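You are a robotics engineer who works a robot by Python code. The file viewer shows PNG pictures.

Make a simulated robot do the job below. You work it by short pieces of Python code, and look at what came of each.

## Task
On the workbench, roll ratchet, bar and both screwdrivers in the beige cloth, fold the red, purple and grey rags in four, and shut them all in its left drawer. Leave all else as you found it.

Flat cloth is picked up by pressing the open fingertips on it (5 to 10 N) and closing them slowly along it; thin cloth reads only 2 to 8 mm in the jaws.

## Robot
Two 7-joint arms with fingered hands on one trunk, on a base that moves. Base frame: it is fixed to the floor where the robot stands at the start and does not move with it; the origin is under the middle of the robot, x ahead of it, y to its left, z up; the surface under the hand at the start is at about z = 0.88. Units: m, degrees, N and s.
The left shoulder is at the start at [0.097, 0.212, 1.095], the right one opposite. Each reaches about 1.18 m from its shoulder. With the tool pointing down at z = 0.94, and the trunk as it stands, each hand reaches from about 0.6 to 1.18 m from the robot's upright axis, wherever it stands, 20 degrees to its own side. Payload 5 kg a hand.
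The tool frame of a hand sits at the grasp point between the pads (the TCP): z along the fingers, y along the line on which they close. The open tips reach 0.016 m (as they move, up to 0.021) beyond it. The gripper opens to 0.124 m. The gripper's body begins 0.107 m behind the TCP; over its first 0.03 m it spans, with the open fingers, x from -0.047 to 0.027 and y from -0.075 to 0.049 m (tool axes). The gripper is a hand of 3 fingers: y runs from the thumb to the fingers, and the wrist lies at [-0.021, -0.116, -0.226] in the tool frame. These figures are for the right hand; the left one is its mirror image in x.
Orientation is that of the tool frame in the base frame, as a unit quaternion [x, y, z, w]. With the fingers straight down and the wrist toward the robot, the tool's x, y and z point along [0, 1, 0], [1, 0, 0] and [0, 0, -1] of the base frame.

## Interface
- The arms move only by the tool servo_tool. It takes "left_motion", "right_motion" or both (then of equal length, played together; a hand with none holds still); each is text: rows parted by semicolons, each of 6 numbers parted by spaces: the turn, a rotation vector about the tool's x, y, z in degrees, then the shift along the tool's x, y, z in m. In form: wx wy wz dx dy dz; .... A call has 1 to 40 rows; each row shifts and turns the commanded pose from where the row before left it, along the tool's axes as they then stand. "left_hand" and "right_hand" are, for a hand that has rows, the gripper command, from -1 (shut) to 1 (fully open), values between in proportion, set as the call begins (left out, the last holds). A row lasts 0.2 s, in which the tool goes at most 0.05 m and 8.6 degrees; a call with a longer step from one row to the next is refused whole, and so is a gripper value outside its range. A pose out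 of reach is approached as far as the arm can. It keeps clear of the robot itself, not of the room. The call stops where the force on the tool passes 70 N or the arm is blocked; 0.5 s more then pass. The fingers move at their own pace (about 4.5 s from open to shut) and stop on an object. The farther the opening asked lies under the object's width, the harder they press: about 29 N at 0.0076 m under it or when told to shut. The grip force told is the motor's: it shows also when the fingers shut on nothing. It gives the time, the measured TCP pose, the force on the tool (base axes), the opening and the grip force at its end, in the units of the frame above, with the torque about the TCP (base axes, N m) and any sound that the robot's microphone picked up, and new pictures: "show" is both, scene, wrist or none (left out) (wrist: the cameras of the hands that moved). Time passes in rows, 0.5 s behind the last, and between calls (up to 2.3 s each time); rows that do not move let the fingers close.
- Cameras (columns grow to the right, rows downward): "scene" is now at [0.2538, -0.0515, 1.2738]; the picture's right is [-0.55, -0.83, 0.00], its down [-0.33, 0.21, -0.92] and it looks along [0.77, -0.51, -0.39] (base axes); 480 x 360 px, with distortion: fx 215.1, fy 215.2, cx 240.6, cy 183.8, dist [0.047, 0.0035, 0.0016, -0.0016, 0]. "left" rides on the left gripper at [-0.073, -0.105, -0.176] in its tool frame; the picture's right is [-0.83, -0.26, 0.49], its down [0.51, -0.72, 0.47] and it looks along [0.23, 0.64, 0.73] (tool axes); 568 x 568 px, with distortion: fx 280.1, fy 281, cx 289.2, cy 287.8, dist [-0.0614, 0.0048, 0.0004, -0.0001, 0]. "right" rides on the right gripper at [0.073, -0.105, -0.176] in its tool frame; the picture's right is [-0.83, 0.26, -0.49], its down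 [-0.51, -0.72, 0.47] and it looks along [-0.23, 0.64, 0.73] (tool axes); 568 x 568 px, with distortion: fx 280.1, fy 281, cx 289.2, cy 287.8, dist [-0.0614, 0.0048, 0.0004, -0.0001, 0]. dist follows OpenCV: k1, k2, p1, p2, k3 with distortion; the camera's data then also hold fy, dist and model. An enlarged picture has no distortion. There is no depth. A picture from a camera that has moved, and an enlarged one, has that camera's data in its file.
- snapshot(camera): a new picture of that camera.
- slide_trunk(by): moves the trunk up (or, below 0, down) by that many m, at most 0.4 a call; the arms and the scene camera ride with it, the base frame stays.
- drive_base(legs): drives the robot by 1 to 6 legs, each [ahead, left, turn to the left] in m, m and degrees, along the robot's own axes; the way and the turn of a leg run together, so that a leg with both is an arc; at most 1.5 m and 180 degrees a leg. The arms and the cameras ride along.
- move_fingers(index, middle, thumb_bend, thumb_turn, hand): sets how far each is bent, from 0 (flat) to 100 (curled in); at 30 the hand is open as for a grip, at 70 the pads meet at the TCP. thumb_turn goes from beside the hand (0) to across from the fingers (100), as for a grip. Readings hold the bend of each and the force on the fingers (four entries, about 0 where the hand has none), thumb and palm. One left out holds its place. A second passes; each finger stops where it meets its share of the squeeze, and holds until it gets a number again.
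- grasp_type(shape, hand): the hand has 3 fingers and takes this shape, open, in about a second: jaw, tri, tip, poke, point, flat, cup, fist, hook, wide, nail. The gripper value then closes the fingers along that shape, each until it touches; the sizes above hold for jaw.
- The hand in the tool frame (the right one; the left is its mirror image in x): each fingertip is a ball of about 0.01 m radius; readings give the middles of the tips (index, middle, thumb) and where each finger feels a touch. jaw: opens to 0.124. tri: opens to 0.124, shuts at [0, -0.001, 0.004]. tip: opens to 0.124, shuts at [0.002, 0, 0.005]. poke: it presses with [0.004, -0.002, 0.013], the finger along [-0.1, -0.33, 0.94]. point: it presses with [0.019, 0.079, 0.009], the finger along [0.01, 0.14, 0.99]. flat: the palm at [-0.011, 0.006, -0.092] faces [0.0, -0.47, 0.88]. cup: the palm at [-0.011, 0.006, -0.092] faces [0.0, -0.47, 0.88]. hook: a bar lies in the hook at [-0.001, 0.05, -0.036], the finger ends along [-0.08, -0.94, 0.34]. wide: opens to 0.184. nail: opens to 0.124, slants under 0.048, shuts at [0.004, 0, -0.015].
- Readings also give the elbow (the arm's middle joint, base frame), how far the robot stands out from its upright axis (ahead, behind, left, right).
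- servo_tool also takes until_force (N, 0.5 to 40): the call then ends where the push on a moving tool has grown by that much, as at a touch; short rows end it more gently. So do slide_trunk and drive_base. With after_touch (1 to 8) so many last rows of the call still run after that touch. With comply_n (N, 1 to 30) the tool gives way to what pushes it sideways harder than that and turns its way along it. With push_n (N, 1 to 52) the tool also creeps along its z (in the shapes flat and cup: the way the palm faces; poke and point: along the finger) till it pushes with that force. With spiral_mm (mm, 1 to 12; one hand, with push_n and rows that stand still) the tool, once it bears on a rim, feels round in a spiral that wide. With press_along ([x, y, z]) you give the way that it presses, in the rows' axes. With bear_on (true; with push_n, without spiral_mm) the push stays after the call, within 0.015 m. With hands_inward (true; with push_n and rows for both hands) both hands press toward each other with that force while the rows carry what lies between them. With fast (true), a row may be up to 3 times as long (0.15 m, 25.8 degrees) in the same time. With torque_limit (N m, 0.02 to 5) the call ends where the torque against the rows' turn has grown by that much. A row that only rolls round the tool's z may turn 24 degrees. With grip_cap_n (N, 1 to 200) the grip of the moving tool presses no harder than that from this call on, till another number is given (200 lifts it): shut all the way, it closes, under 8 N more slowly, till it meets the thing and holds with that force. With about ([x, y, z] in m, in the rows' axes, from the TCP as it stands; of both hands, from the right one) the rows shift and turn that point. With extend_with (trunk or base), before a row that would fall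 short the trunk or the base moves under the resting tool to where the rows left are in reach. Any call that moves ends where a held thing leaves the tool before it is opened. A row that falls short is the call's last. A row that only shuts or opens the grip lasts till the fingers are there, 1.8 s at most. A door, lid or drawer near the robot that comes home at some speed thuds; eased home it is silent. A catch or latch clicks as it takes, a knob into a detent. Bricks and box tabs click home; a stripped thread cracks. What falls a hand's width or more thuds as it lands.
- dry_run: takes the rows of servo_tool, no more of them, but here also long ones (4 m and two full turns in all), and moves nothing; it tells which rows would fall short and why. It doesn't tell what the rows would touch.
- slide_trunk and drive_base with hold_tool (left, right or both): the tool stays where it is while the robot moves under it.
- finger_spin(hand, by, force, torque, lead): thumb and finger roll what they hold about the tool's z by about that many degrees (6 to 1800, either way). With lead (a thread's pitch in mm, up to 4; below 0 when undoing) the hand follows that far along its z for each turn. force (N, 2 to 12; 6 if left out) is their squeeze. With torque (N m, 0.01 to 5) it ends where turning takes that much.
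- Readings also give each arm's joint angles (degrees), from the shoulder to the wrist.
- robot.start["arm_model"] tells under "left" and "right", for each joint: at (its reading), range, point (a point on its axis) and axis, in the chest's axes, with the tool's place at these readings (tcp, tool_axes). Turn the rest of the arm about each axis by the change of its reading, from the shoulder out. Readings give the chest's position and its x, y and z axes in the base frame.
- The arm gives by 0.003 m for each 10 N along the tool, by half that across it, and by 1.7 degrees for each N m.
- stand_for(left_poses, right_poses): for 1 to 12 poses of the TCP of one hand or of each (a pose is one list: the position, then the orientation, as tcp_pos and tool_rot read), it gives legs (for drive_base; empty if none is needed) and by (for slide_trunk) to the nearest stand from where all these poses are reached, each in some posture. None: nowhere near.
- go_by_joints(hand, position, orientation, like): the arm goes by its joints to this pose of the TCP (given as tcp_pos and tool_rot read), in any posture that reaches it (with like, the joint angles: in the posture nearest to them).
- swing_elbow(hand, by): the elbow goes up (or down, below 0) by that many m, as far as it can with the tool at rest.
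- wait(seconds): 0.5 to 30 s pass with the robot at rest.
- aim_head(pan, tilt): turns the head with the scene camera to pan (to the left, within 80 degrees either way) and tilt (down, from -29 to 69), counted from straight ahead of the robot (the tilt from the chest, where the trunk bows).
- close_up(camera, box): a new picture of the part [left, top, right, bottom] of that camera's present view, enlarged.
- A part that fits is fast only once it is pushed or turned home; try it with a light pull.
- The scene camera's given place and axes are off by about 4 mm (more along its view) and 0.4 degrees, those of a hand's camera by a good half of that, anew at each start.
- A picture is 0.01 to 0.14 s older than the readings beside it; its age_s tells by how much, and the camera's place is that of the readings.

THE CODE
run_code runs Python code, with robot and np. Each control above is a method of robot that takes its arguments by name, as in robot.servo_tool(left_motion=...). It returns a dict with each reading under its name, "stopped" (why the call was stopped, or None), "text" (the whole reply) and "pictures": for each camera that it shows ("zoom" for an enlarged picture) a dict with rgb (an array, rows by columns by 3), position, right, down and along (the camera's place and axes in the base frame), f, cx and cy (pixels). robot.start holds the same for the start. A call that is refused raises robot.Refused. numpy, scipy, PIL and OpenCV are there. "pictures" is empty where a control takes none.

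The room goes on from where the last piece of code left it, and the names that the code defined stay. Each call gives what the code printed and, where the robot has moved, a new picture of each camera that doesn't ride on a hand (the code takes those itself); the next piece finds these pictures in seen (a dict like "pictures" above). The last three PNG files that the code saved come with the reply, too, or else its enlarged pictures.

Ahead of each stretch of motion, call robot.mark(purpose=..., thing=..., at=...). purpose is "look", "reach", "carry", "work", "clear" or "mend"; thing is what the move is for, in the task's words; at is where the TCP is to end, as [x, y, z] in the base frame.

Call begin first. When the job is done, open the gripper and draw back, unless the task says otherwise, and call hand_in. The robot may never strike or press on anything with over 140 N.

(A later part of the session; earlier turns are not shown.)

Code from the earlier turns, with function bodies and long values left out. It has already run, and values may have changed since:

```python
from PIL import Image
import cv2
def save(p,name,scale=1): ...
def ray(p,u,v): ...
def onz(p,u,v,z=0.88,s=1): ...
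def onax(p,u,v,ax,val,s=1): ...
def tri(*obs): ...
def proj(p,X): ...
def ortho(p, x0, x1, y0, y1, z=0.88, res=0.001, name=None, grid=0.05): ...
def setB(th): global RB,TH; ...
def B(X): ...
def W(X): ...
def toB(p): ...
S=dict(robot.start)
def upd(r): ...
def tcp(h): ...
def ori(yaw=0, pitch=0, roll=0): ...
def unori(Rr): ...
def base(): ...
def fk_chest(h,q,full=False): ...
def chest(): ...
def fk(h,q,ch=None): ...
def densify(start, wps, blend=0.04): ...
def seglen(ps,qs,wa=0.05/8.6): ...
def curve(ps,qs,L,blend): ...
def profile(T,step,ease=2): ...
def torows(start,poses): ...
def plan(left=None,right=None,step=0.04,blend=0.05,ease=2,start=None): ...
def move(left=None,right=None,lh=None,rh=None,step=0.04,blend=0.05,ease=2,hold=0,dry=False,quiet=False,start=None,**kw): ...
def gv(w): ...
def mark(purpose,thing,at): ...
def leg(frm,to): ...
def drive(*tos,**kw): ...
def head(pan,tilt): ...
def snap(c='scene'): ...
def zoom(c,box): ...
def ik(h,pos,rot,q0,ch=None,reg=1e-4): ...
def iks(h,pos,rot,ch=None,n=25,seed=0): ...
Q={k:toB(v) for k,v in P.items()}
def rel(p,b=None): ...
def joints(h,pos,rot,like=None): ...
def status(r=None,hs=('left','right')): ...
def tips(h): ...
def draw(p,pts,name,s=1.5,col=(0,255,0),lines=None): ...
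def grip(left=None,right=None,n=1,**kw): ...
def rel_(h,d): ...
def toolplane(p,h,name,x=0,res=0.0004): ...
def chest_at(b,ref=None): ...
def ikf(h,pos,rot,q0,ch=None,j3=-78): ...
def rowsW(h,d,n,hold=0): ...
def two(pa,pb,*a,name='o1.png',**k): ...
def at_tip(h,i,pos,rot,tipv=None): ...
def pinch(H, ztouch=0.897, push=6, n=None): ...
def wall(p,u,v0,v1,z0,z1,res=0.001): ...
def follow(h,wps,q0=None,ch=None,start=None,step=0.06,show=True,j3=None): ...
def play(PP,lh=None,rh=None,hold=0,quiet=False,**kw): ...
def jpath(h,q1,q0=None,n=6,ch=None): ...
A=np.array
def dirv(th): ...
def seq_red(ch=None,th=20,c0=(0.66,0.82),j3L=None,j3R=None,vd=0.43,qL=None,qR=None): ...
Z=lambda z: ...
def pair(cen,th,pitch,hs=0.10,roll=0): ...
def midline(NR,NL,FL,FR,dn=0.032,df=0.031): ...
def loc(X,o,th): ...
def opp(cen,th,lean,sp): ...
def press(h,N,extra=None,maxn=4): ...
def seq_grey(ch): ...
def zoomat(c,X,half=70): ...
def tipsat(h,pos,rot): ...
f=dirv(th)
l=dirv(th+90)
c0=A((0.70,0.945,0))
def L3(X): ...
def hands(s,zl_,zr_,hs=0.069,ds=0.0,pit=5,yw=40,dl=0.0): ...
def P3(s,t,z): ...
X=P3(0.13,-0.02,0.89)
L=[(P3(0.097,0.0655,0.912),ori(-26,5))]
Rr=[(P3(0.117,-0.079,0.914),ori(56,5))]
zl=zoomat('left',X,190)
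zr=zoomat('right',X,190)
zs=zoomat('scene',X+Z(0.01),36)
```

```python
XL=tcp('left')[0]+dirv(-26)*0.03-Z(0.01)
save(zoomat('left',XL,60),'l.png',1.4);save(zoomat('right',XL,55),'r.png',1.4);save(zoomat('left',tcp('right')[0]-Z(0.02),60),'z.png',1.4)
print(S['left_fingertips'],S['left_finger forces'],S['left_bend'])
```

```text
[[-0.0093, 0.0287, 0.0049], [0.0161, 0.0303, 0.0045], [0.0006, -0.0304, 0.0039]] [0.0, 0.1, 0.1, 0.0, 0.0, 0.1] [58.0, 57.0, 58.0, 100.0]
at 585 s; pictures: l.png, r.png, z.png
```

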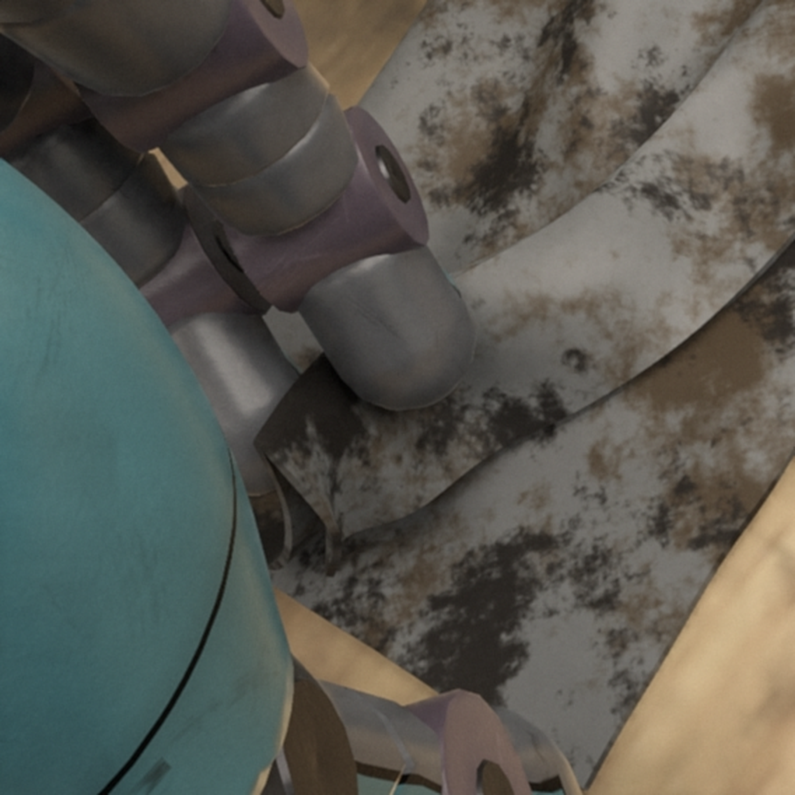

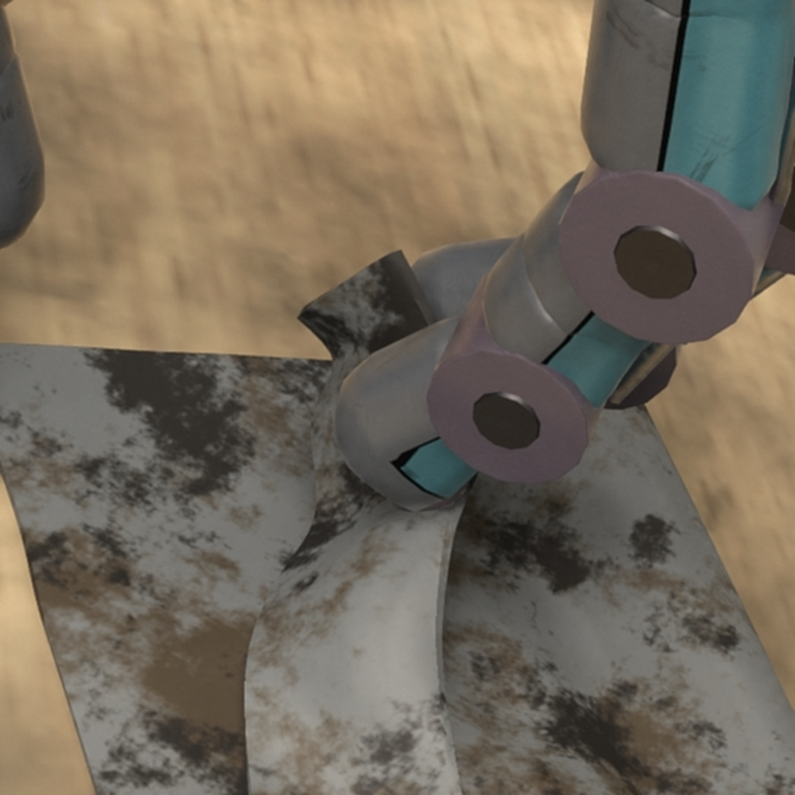

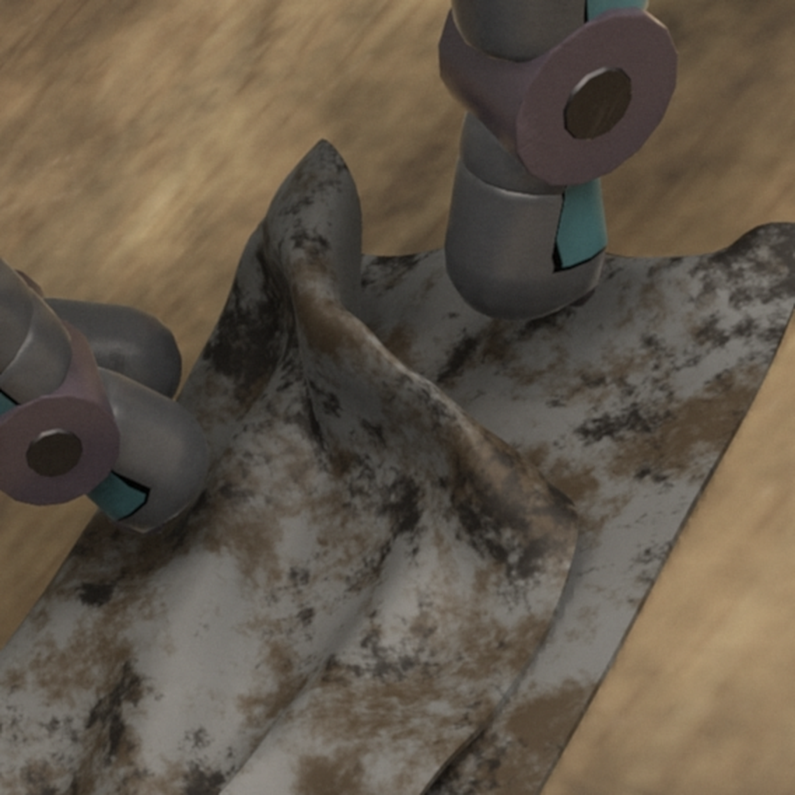

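```python
pl_,pr_=tcp('left')[0],tcp('right')[0]
mark('clear','grey rag',pr_+Z(0.04))
r=move(left=[(pl_-dirv(-26)*0.012+Z(0.012),None),(pl_-dirv(-26)*0.012+Z(0.04),None)],right=[(pr_+Z(0.012),None),(pr_+Z(0.04),None)],step=0.012,ease=0,blend=0.005)
zl=zoomat('left',X,150);zr=zoomat('right',X,150);zs=zoomat('scene',X+Z(0.01),33)
Q['q11'],Q['q12'],Q['q13']=zl,zr,zs
save(zl,'l.png',1.5);save(zr,'r.png',1.5);save(zs,'z.png',2)
```

```text
left p [0.7651 1.0385 0.9519] y [ 0.9  -0.44  0.09] z [ 0.08 -0.04 -1.  ] F [ 0.7  0.3 -0.2] w 0.0389 gf 0.1 q [73, 42, -56, 63, 94, -60, -48] elb [0.23 0.98 1.18]
right p [0.8334 0.8994 0.9535] y [0.56 0.83 0.09] z [ 0.05  0.07 -1.  ] F [ 0.1  0.1 -0.1] w 0.0396 gf 0.0 q [90, 13, -92, 70, 51, -47, 44] elb [0.72 0.34 1.24]
base [ 0.152  0.361 27.96 ] t 586.0 trunk 0.029
at 586 s; pictures: scene, l.png, r.png, z.png
```

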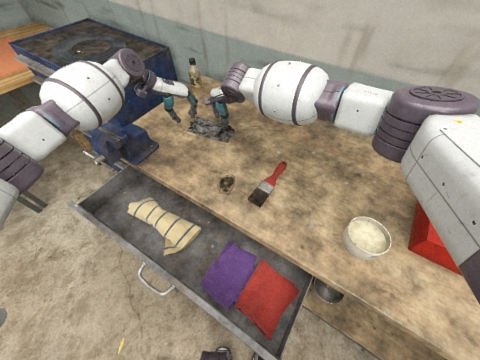

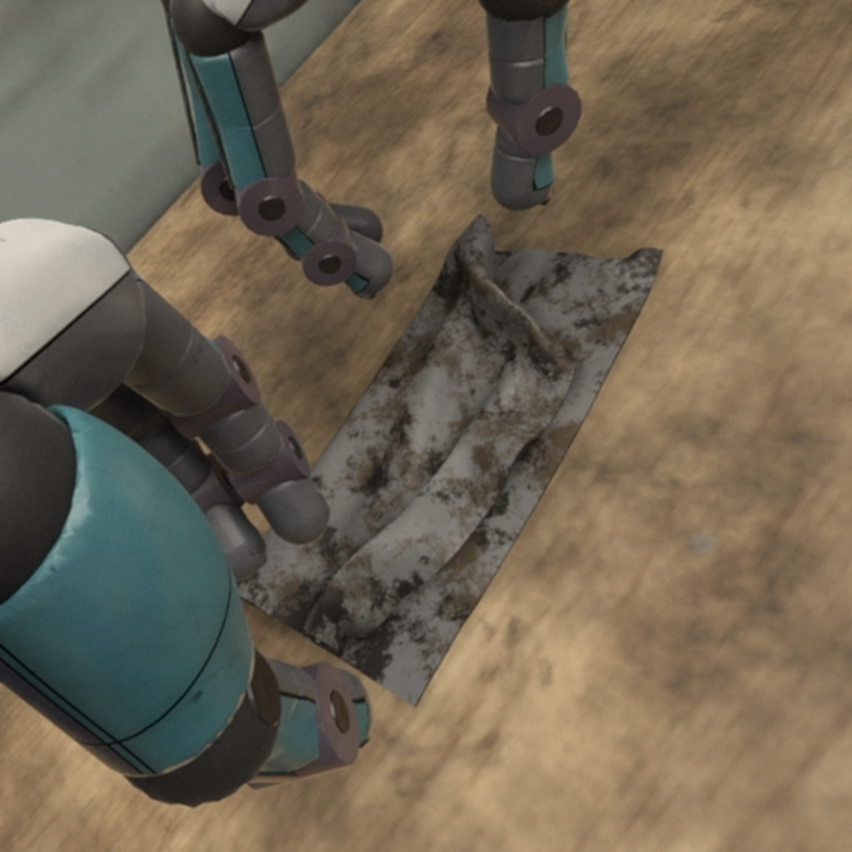

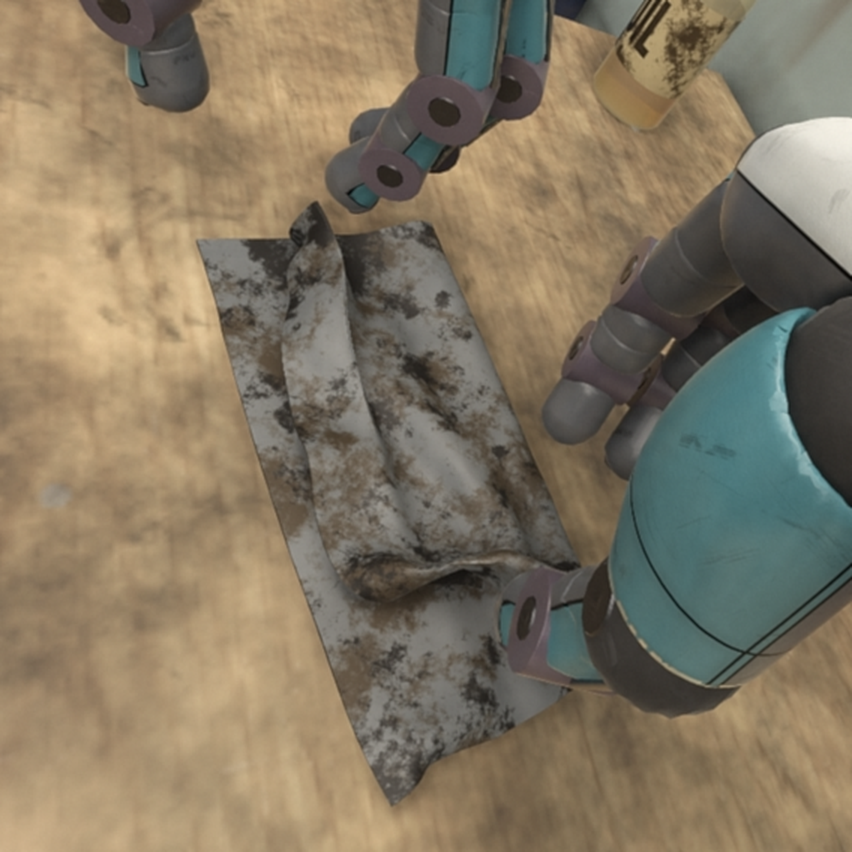

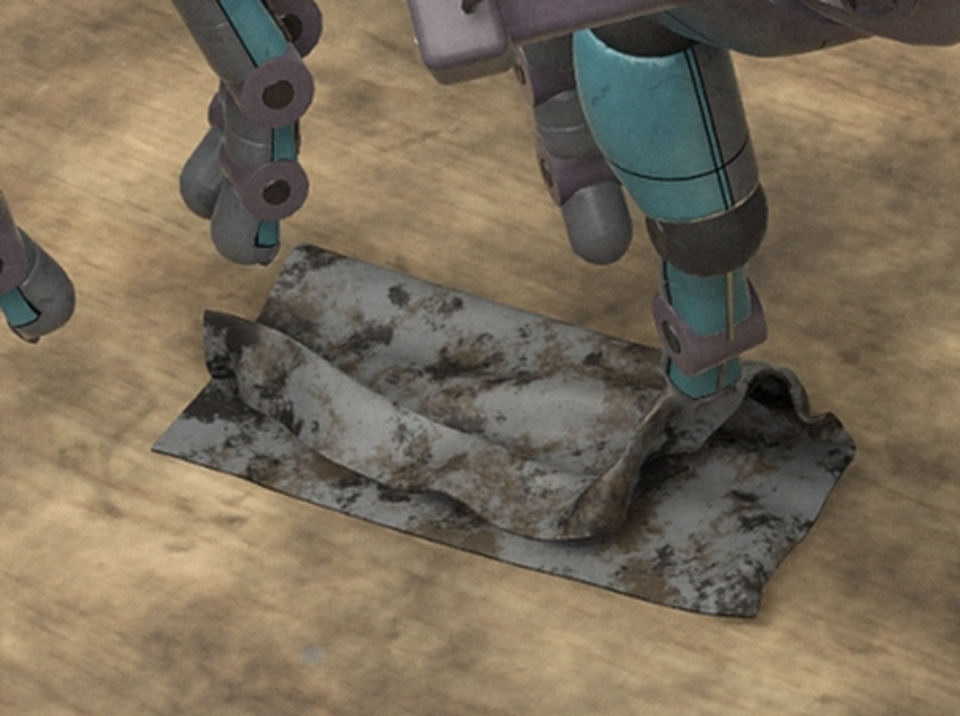

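```python
XR=P3(0.12,-0.085,0.895);XL=P3(0.105,0.06,0.895)
a=zoomat('scene',XR,15);b=zoomat('right',XR,60);c_=zoomat('scene',XL,15);d_=zoomat('left',XL,55)
Q['q14'],Q['q15'],Q['q16'],Q['q17']=a,b,c_,d_
save(a,'z.png',2);save(b,'r.png',1.5)
Image.fromarray(np.hstack([cv2.resize(c_['rgb'],(757,568),interpolation=cv2.INTER_CUBIC),d_['rgb']])).save('l.png')
```

```text
at 586 s; pictures: z.png, r.png, l.png
```

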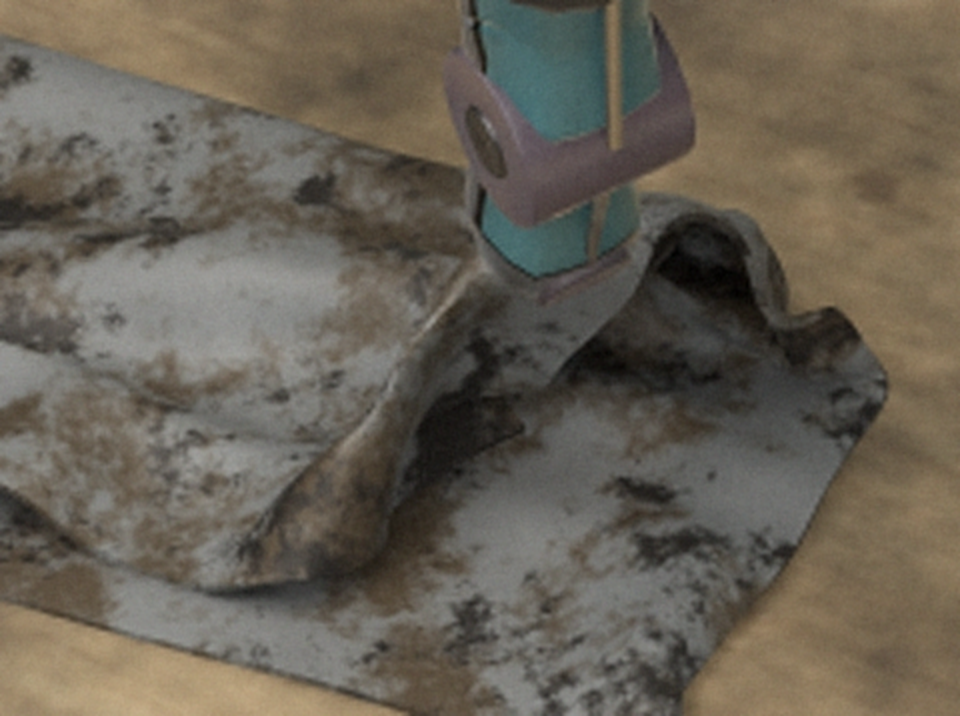

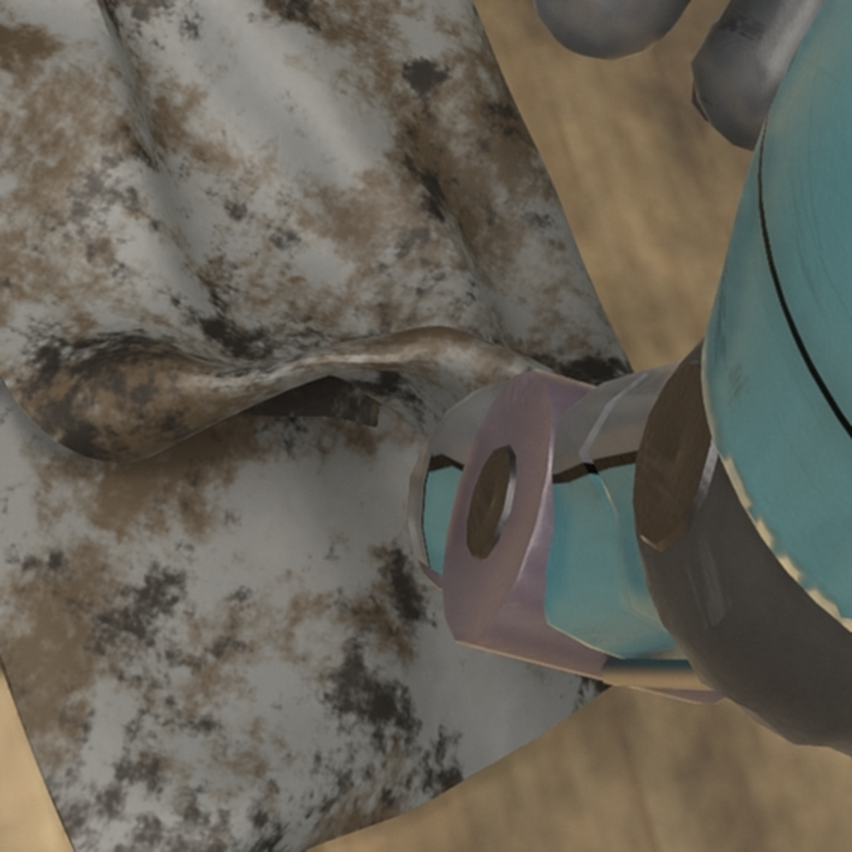

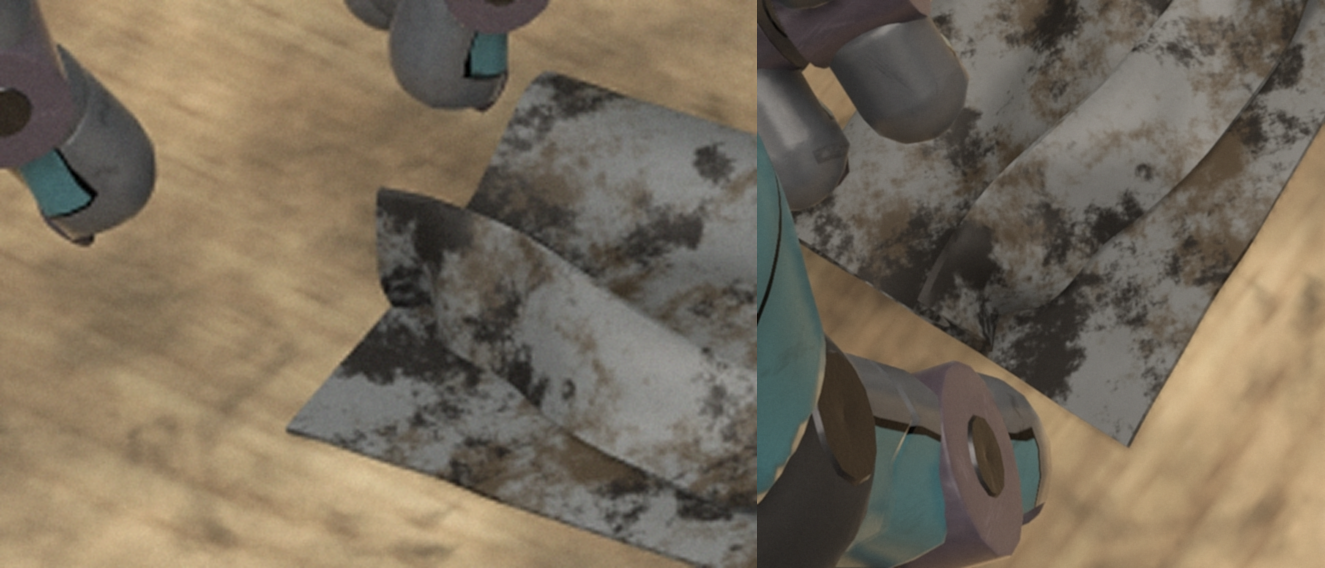

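```python
zl,zr,zs=Q['q11'],Q['q12'],Q['q13']
def T(n,*a): X_,e=tri(*a);print(n,L3(X_),e)
T('tipR',(a,520,428,2),(b,378,425,1.5));print(L3(onz(a,520,428,0.888,2)),L3(onz(b,378,425,0.888,1.5)))
T('kink',(b,105,462,1.5),(zl,575,365,1.5))
T('crest mid',(b,330,352,1.5),(zl,497,288,1.5))
T('arch',(a,690,205,2),(zl,481,216,1.5))
T('hook top',(c_,380,188,757/480),(zr,316,202,1.5));T('hook top2',(d_,925-757,303,1),(zr,316,202,1.5))
T('hook tip',(c_,395,305,757/480),(d_,985-757,345,1))
for n,(x,y) in dict(BL=(197,240),BR=(393,805),spL=(430,222),spM=(505,400),spR=(575,560),hem1=(285,345),hem2=(310,480),hem3=(340,580),crest1=(352,330),crest2=(385,470)).items(): print(n,L3(onz(zr,x,y,0.888,1.5)))
for n,(x,y) in dict(BL=(416,706),BR=(662,250),spL=(240,597),spM=(360,400),spR=(452,255),hem1=(420,585),hem2=(510,470),crest1=(345,560),crest2=(440,470)).items(): print('L',n,L3(onz(zl,x,y,0.888,1.5)))
def orthoL(p,s0,s1,t0,t1,z=0.888,res=0.0003,name=None,pts=()):
    ss=np.arange(s1,s0,-res);ts=np.arange(t1,t0,-res);SS,TT=np.meshgrid(ss,ts,indexing='ij')
    X_=c0[None]+SS.ravel()[:,None]*f[None]+TT.ravel()[:,None]*l[None]+Z(z)[None]
    uv=proj(p,X_).astype(np.float32);im=np.ascontiguousarray(cv2.remap(p['rgb'],uv[:,0].reshape(SS.shape),uv[:,1].reshape(SS.shape),cv2.INTER_CUBIC))
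    ov=im.copy()
    for s_ in np.arange(np.ceil(s0/0.02)*0.02,s1,0.02):
        i=int(round((s1-s_)/res));cv2.line(ov,(0,i),(im.shape[1],i),(0,255,255),1);cv2.putText(im,f'{s_:.2f}',(2,i-2),0,.38,(255,255,0),1,cv2.LINE_AA);cv2.putText(ov,f'{s_:.2f}',(2,i-2),0,.38,(255,255,0),1,cv2.LINE_AA)
    for t_ in np.arange(np.ceil(t0/0.02)*0.02,t1,0.02):
        j=int(round((t1-t_)/res));cv2.line(ov,(j,0),(j,im.shape[0]),(0,255,255),1);cv2.putText(im,f'{t_:.2f}',(j+2,12),0,.38,(255,255,0),1,cv2.LINE_AA);cv2.putText(ov,f'{t_:.2f}',(j+2,12),0,.38,(255,255,0),1,cv2.LINE_AA)
    im=cv2.addWeighted(im,.8,ov,.2,0)
    if name: Image.fromarray(im).save(name)
    return im
Image.fromarray(np.vstack([orthoL(zr,0.05,0.2,-0.15,0.11),orthoL(zl,0.05,0.2,-0.15,0.11)])).save('o.png')
```

```text
tipR [ 0.122 -0.082  0.882] [0.0025, 0.0025]
[ 0.118 -0.087  0.888] [ 0.116 -0.081  0.888]
kink [ 0.086 -0.069  0.878] [0.0005, 0.0005]
crest mid [ 0.103 -0.073  0.916] [0.0046, 0.0046]
arch [ 0.131 -0.108  0.921] [0.0001, 0.0001]
hook top [0.103 0.056 0.923] [0.0018, 0.0018]
hook top2 [0.116 0.073 0.906] [0.0019, 0.0019]
hook tip [0.125 0.072 0.875] [0.0001, 0.0001]
BL [0.075 0.073 0.888]
BR [ 0.062 -0.122  0.888]
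spL [0.174 0.073 0.888]
spM [ 0.163 -0.019  0.888]
spR [ 0.157 -0.087  0.888]
hem1 [0.088 0.024 0.888]
hem2 [ 0.077 -0.026  0.888]
hem3 [ 0.073 -0.06   0.888]
crest1 [0.115 0.025 0.888]
crest2 [ 0.103 -0.031  0.888]
L BL [0.079 0.078 0.888]
L BR [ 0.068 -0.121  0.888]
L spL [0.173 0.071 0.888]
L spM [ 0.17  -0.03   0.888]
L spR [ 0.165 -0.117  0.888]
L hem1 [0.098 0.04  0.888]
L hem2 [ 0.086 -0.013  0.888]
L crest1 [0.134 0.041 0.888]
L crest2 [ 0.114 -0.006  0.888]
at 586 s; pictures: o.png
```

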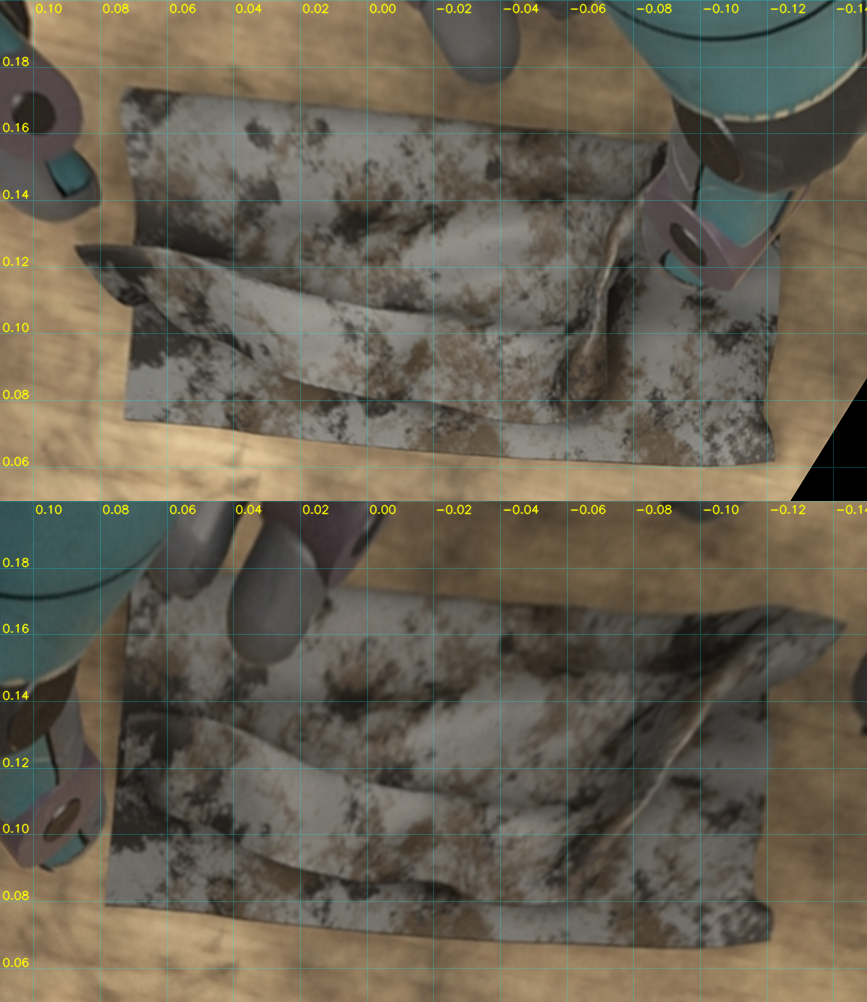

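```python
def ftip(h,w):
    s=1 if h=='right' else -1
    return A((-0.0034*s,w/2+0.0102,0.005))
def atf(h,X_,rot,w=0.066): return (A(X_)-rot.apply(ftip(h,w)),rot)
rL=ori(-28,-3);rR=ori(67,-3);n_=np.array([0.52,0.85])
mark('mend','grey rag',atf('right',P3(0.124,-0.065,0.9015),rR)[0])
r=move(left=[atf('left',P3(0.149,0.005,0.935),rL),atf('left',P3(0.149,0.005,0.899),rL)],
       right=[atf('right',P3(0.101,-0.100,0.94),rR),atf('right',P3(0.101,-0.100,0.912),rR)],lh=gv(0.066),rh=gv(0.066),step=0.012,blend=0.015,hold=1)
print(S['left_fingertips'],S['right_fingertips'])
dn=press('left',5)
r=move(right=[atf('right',P3(0.110,-0.086,0.908),rR),atf('right',P3(0.122,-0.066,0.9025),rR)],step=0.008,ease=0,blend=0.01)
print([L3(t) for t in tips('right')],[L3(t) for t in tips('left')])
save(zoomat('scene',XR,22),'z.png',2);save(zoomat('right',XR,80),'r.png',1.5);save(zoomat('left',XR,70),'l.png',1.5)
```

```text
left p [0.8043 1.0064 0.9068] y [ 0.88 -0.47 -0.05] z [-0.04  0.03 -1.  ] F [0.8 0.  0.2] w 0.0634 gf 0.1 q [76, 33, -60, 54, 88, -62, -47] elb [0.3  0.95 1.17]
right p [0.8033 0.8364 0.9196] y [ 0.39  0.92 -0.05] z [-0.02 -0.04 -1.  ] F [-0.2 -0.1  0.1] w 0.0634 gf 0.1 q [90, 18, -93, 76, 64, -48, 27] elb [0.73 0.3  1.24]
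base [ 0.152  0.361 27.96 ] t 588.9 trunk 0.029
[[-0.0087, 0.0417, 0.0053], [0.0161, 0.0426, 0.0049], [0.0003, -0.0434, 0.0035]] [[0.0081, 0.0423, 0.0052], [-0.0159, 0.042, 0.0048], [-0.0002, -0.0436, 0.0038]]
left 2.1 [0.8365 0.979  0.8949]
left 5.9 [0.8366 0.9788 0.8956]
  + left_still pressing with : 5
right p [0.8165 0.8755 0.9097] y [ 0.39  0.92 -0.05] z [-0.02 -0.05 -1.  ] F [-0.1 -0.   0.1] w 0.0634 gf 0.1 q [89, 12, -94, 66, 67, -47, 23] elb [0.71 0.35 1.23]
base [ 0.152  0.361 27.96 ] t 593.0 trunk 0.029
[array([ 0.114, -0.059,  0.902]), array([ 0.133, -0.074,  0.903]), array([ 0.068, -0.132,  0.908])] [array([ 0.142, -0.004,  0.895]), array([0.158, 0.015, 0.895]), array([0.084, 0.062, 0.9  ])]
at 593 s; pictures: scene, z.png, r.png, l.png
```

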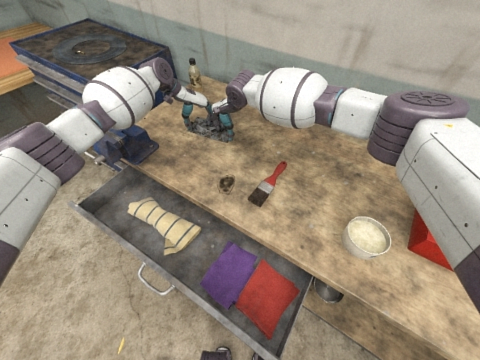

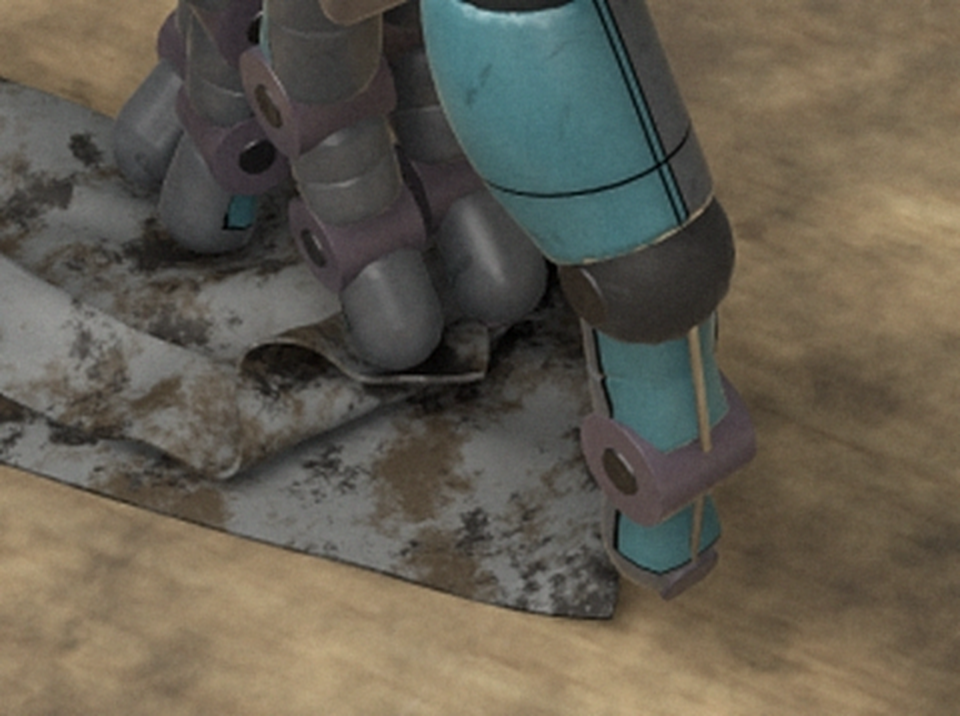

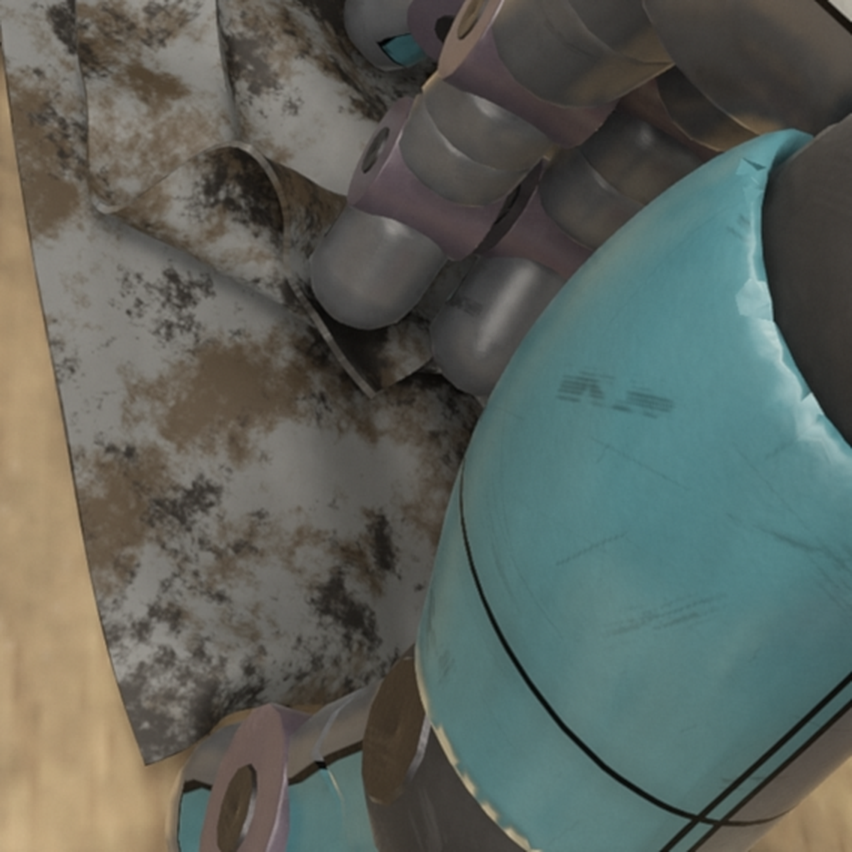

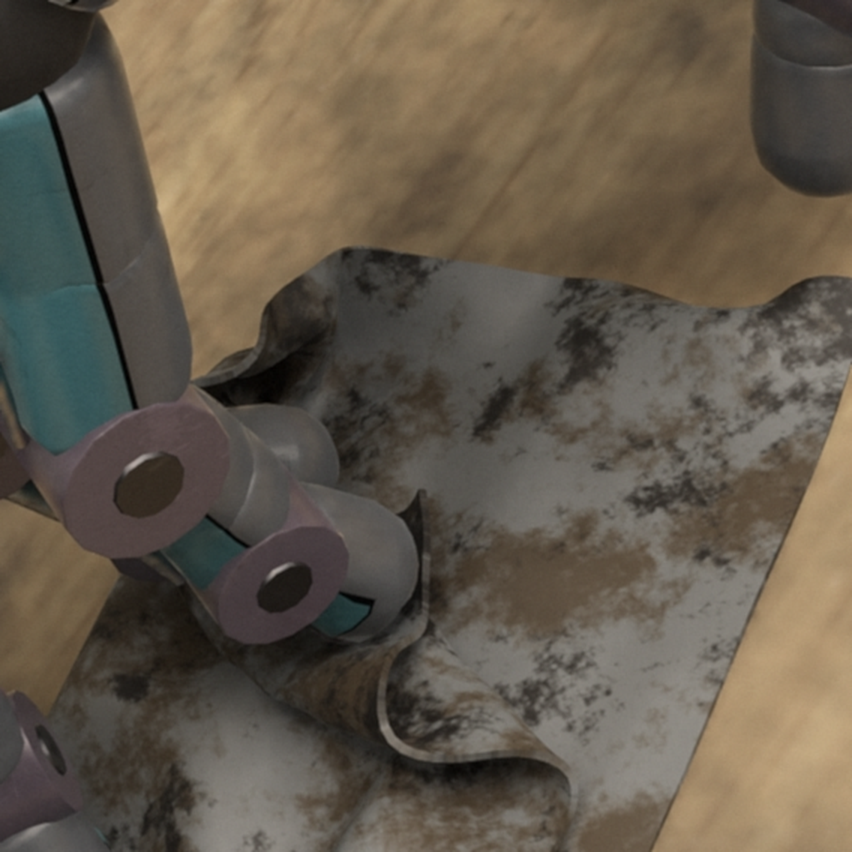

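```python
dnR=press('right',3)
d=f*(-0.050)+l*(-0.046)
r=upd(robot.servo_tool(right_motion=rowsW('right',d*0.65,8),push_n=3,press_along=dnR,bear_on=True));status(r)
print([L3(t) for t in tips('right')],[L3(t) for t in tips('left')])
save(zoomat('scene',XR,22),'z.png',2);save(zoomat('right',P3(0.10,-0.085,0.89),90),'r.png',1.5);save(zoomat('left',XR,70),'l.png',1.5)
```

```text
right 0.4 [0.8256 0.9176 0.899 ]
right 0.4 [0.8254 0.917  0.8963]
right 2.7 [0.8256 0.9175 0.8952]
  + left_still pressing with : 5
  + right_still pressing with : 3
left p [0.804  1.0051 0.9018] y [ 0.88 -0.47 -0.04] z [-0.03  0.03 -1.  ] F [0.4 0.  5.2] w 0.0662 gf 0.0 q [75, 33, -60, 54, 88, -62, -48] elb [0.3  0.95 1.17]
right p [0.7936 0.8388 0.9014] y [ 0.39  0.92 -0.05] z [-0.02 -0.04 -1.  ] F [0.9 1.1 3.5] w 0.0659 gf 0.0 q [88, 17, -94, 76, 62, -47, 29] elb [0.72 0.31 1.23]
base [ 0.152  0.361 27.96 ] t 598.3 trunk 0.029
[array([ 0.082, -0.088,  0.895]), array([ 0.101, -0.104,  0.895]), array([ 0.036, -0.161,  0.9  ])] [array([ 0.142, -0.004,  0.896]), array([0.158, 0.013, 0.895]), array([0.084, 0.062, 0.9  ])]
at 598 s; pictures: scene, z.png, r.png, l.png
```

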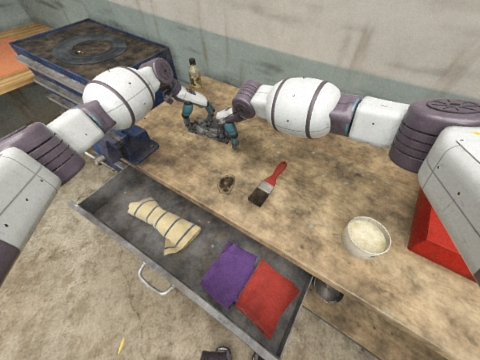

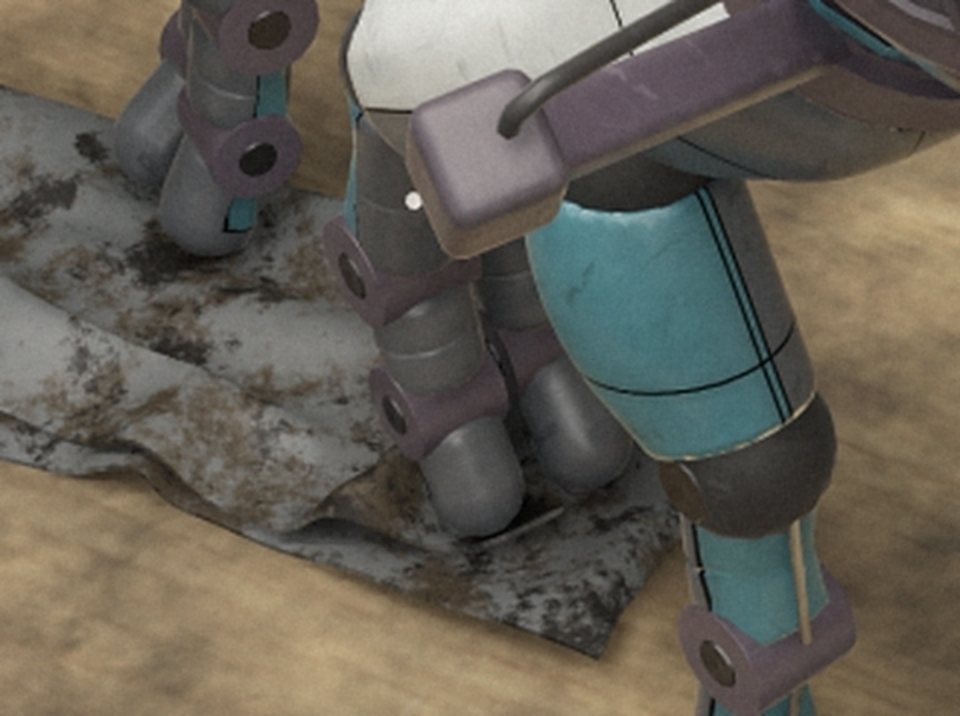

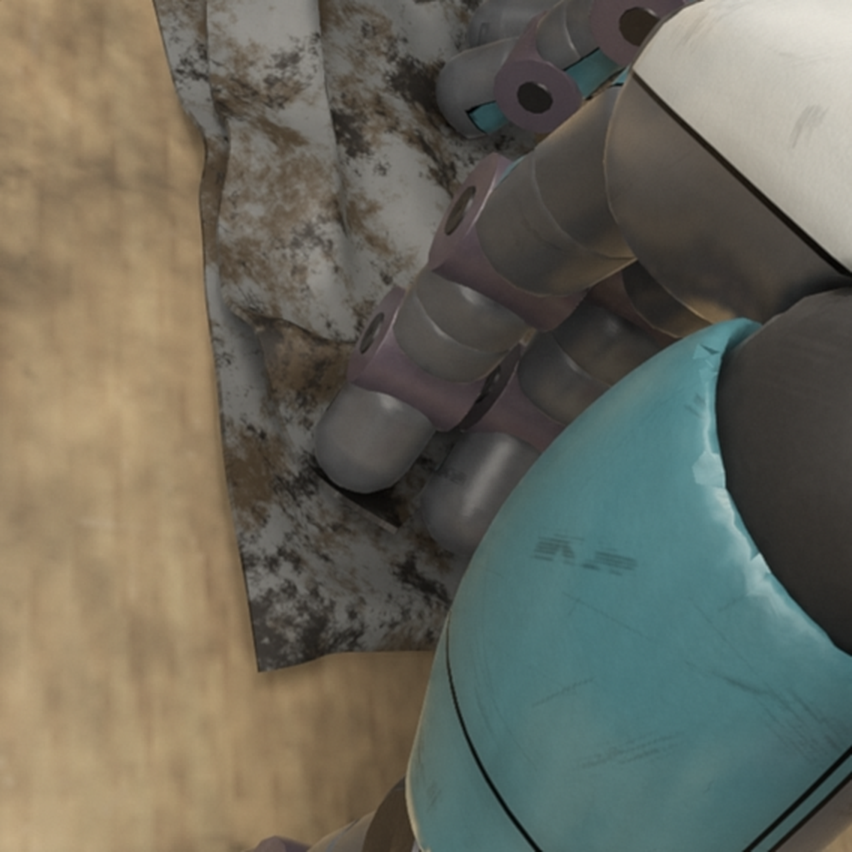

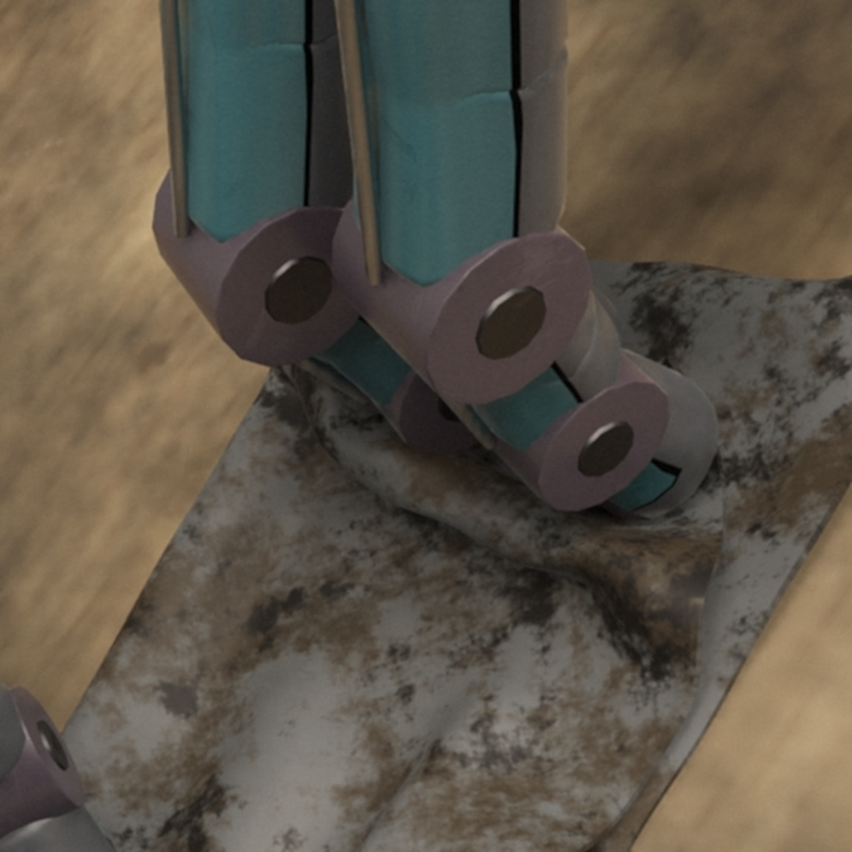

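```python
zr=zoomat('right',P3(0.10,-0.085,0.89),90)
tp=L3(onz(zr,400,528,0.889,1.5));br=L3(onz(zr,259,671,0.886,1.5));print(tp,br,L3(onz(zr,215,350,0.886,1.5)),L3(onz(zr,430,650,0.886,1.5)))
d=f*(-0.013)+l*(-0.018)
r=upd(robot.servo_tool(right_motion=rowsW('right',d,5),push_n=3,press_along=dnR,bear_on=True));status(r)
print([L3(t) for t in tips('right')],[L3(t) for t in tips('left')])
save(zoomat('scene',P3(0.11,-0.05,0.89),28),'z.png',2);zr=zoomat('right',P3(0.09,-0.085,0.89),100);save(zr,'r.png',1.5);save(zoomat('left',XR,90),'l.png',1.5)
```

```text
[ 0.087 -0.104  0.889] [ 0.052 -0.124  0.886] [ 0.061 -0.064  0.886] [ 0.087 -0.127  0.886]
  + left_still pressing with : 5
  + right_still pressing with : 3
left p [0.8043 1.005  0.9017] y [ 0.88 -0.47 -0.04] z [-0.03  0.03 -1.  ] F [-0.8 -1.3  5.6] w 0.0659 gf 0.0 q [75, 33, -60, 54, 88, -62, -48] elb [0.3  0.95 1.17]
right p [0.7849 0.818  0.9016] y [ 0.39  0.92 -0.05] z [-0.02 -0.05 -1.  ] F [0.3 0.7 1.3] w 0.0655 gf 0.0 q [88, 20, -94, 80, 60, -48, 31] elb [0.73 0.28 1.23]
base [ 0.152  0.361 27.96 ] t 600.0 trunk 0.029
[array([ 0.068, -0.107,  0.894]), array([ 0.089, -0.121,  0.894]), array([ 0.022, -0.179,  0.9  ])] [array([ 0.142, -0.004,  0.894]), array([0.158, 0.013, 0.895]), array([0.084, 0.062, 0.9  ])]
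at 600 s; pictures: scene, z.png, r.png, l.png
```

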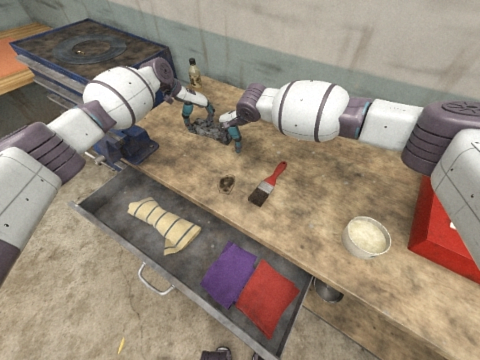

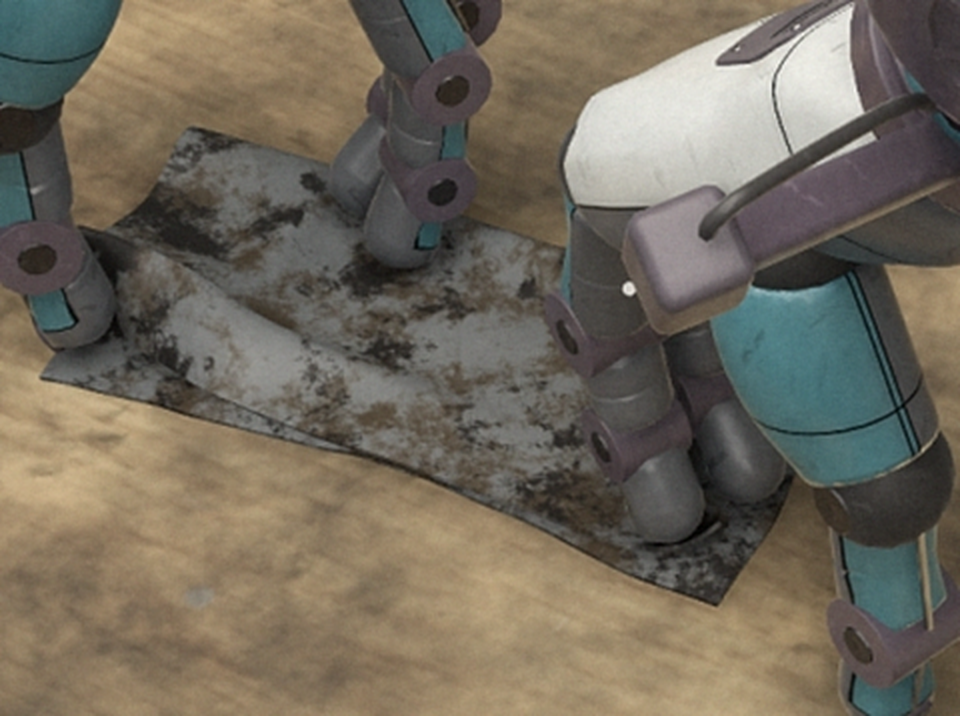

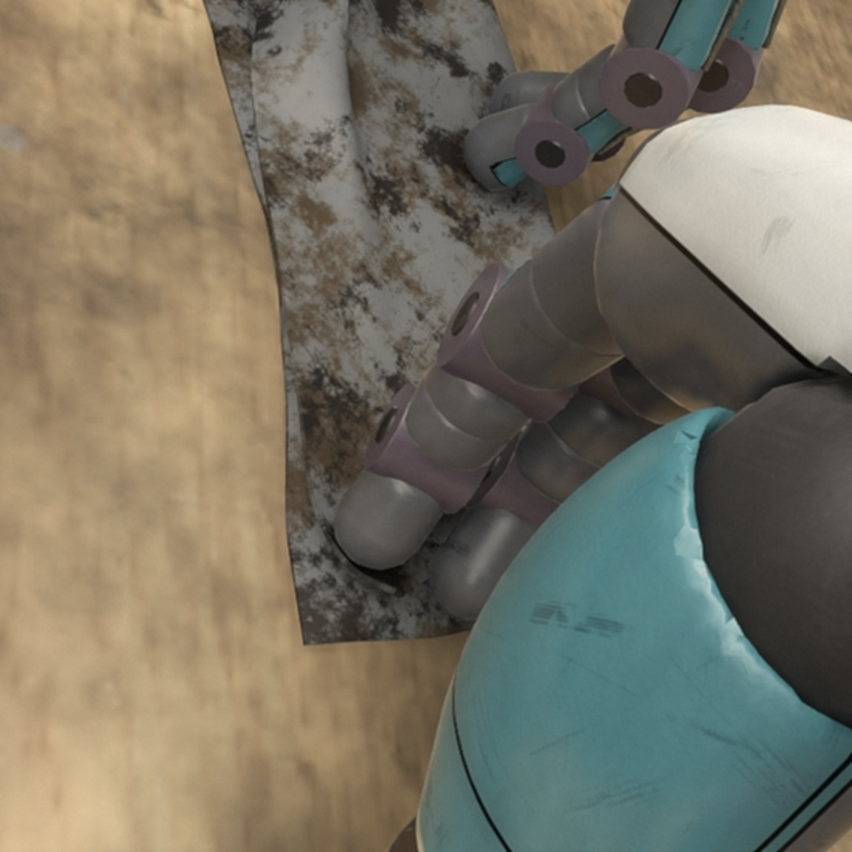

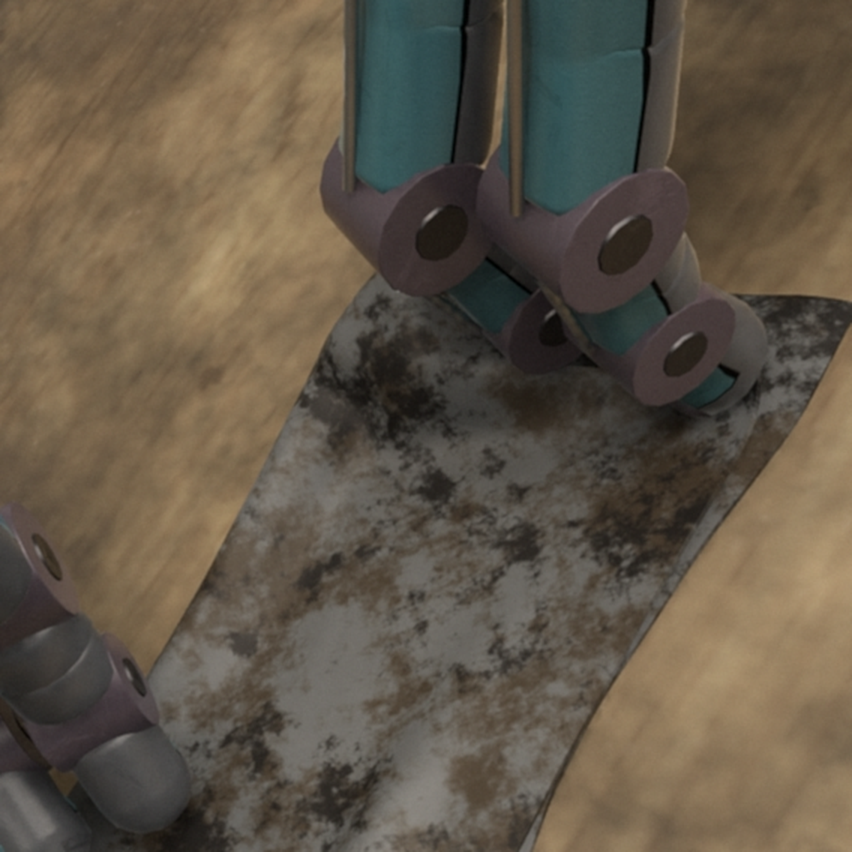

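```python
rL=ori(-18,-3);rR=ori(67,-3)
pl_,pr_=tcp('left')[0],tcp('right')[0]
mark('mend','grey rag',atf('left',P3(0.10,0.058,0.93),rL)[0])
r=move(left=[(pl_+Z(0.03),None),atf('left',P3(0.098,0.06,0.94),rL)],right=[(pr_+Z(0.03),None),atf('right',P3(0.152,0.018,0.925),rR)],step=0.025,blend=0.02)
X=P3(0.11,-0.02,0.89)
zl=zoomat('left',X,170);zr=zoomat('right',X,190);zs=zoomat('scene',X,33)
save(zs,'z.png',2)
pl=snap('left');pr=snap('right')
Image.fromarray(np.vstack([orthoL(pr,0.03,0.19,-0.15,0.11),orthoL(pl,0.03,0.19,-0.15,0.11)])).save('o.png')
save(zoomat('left',P3(0.115,0.05,0.89),70),'l.png',1.5)
```

```text
left p [0.7374 1.0396 0.9456] y [ 0.95 -0.31 -0.06] z [-0.06  0.02 -1.  ] F [0.6 0.2 0.1] w 0.0659 gf 0.0 q [74, 44, -60, 69, 84, -61, -31] elb [0.22 0.99 1.19]
right p [0.8224 0.9637 0.9306] y [ 0.39  0.92 -0.06] z [-0.02 -0.05 -1.  ] F [0.  0.  0.3] w 0.0659 gf 0.0 q [89, -1, -89, 46, 72, -48, 12] elb [0.66 0.45 1.23]
base [ 0.152  0.361 27.96 ] t 602.6 trunk 0.029
at 603 s; pictures: scene, z.png, o.png, l.png
```

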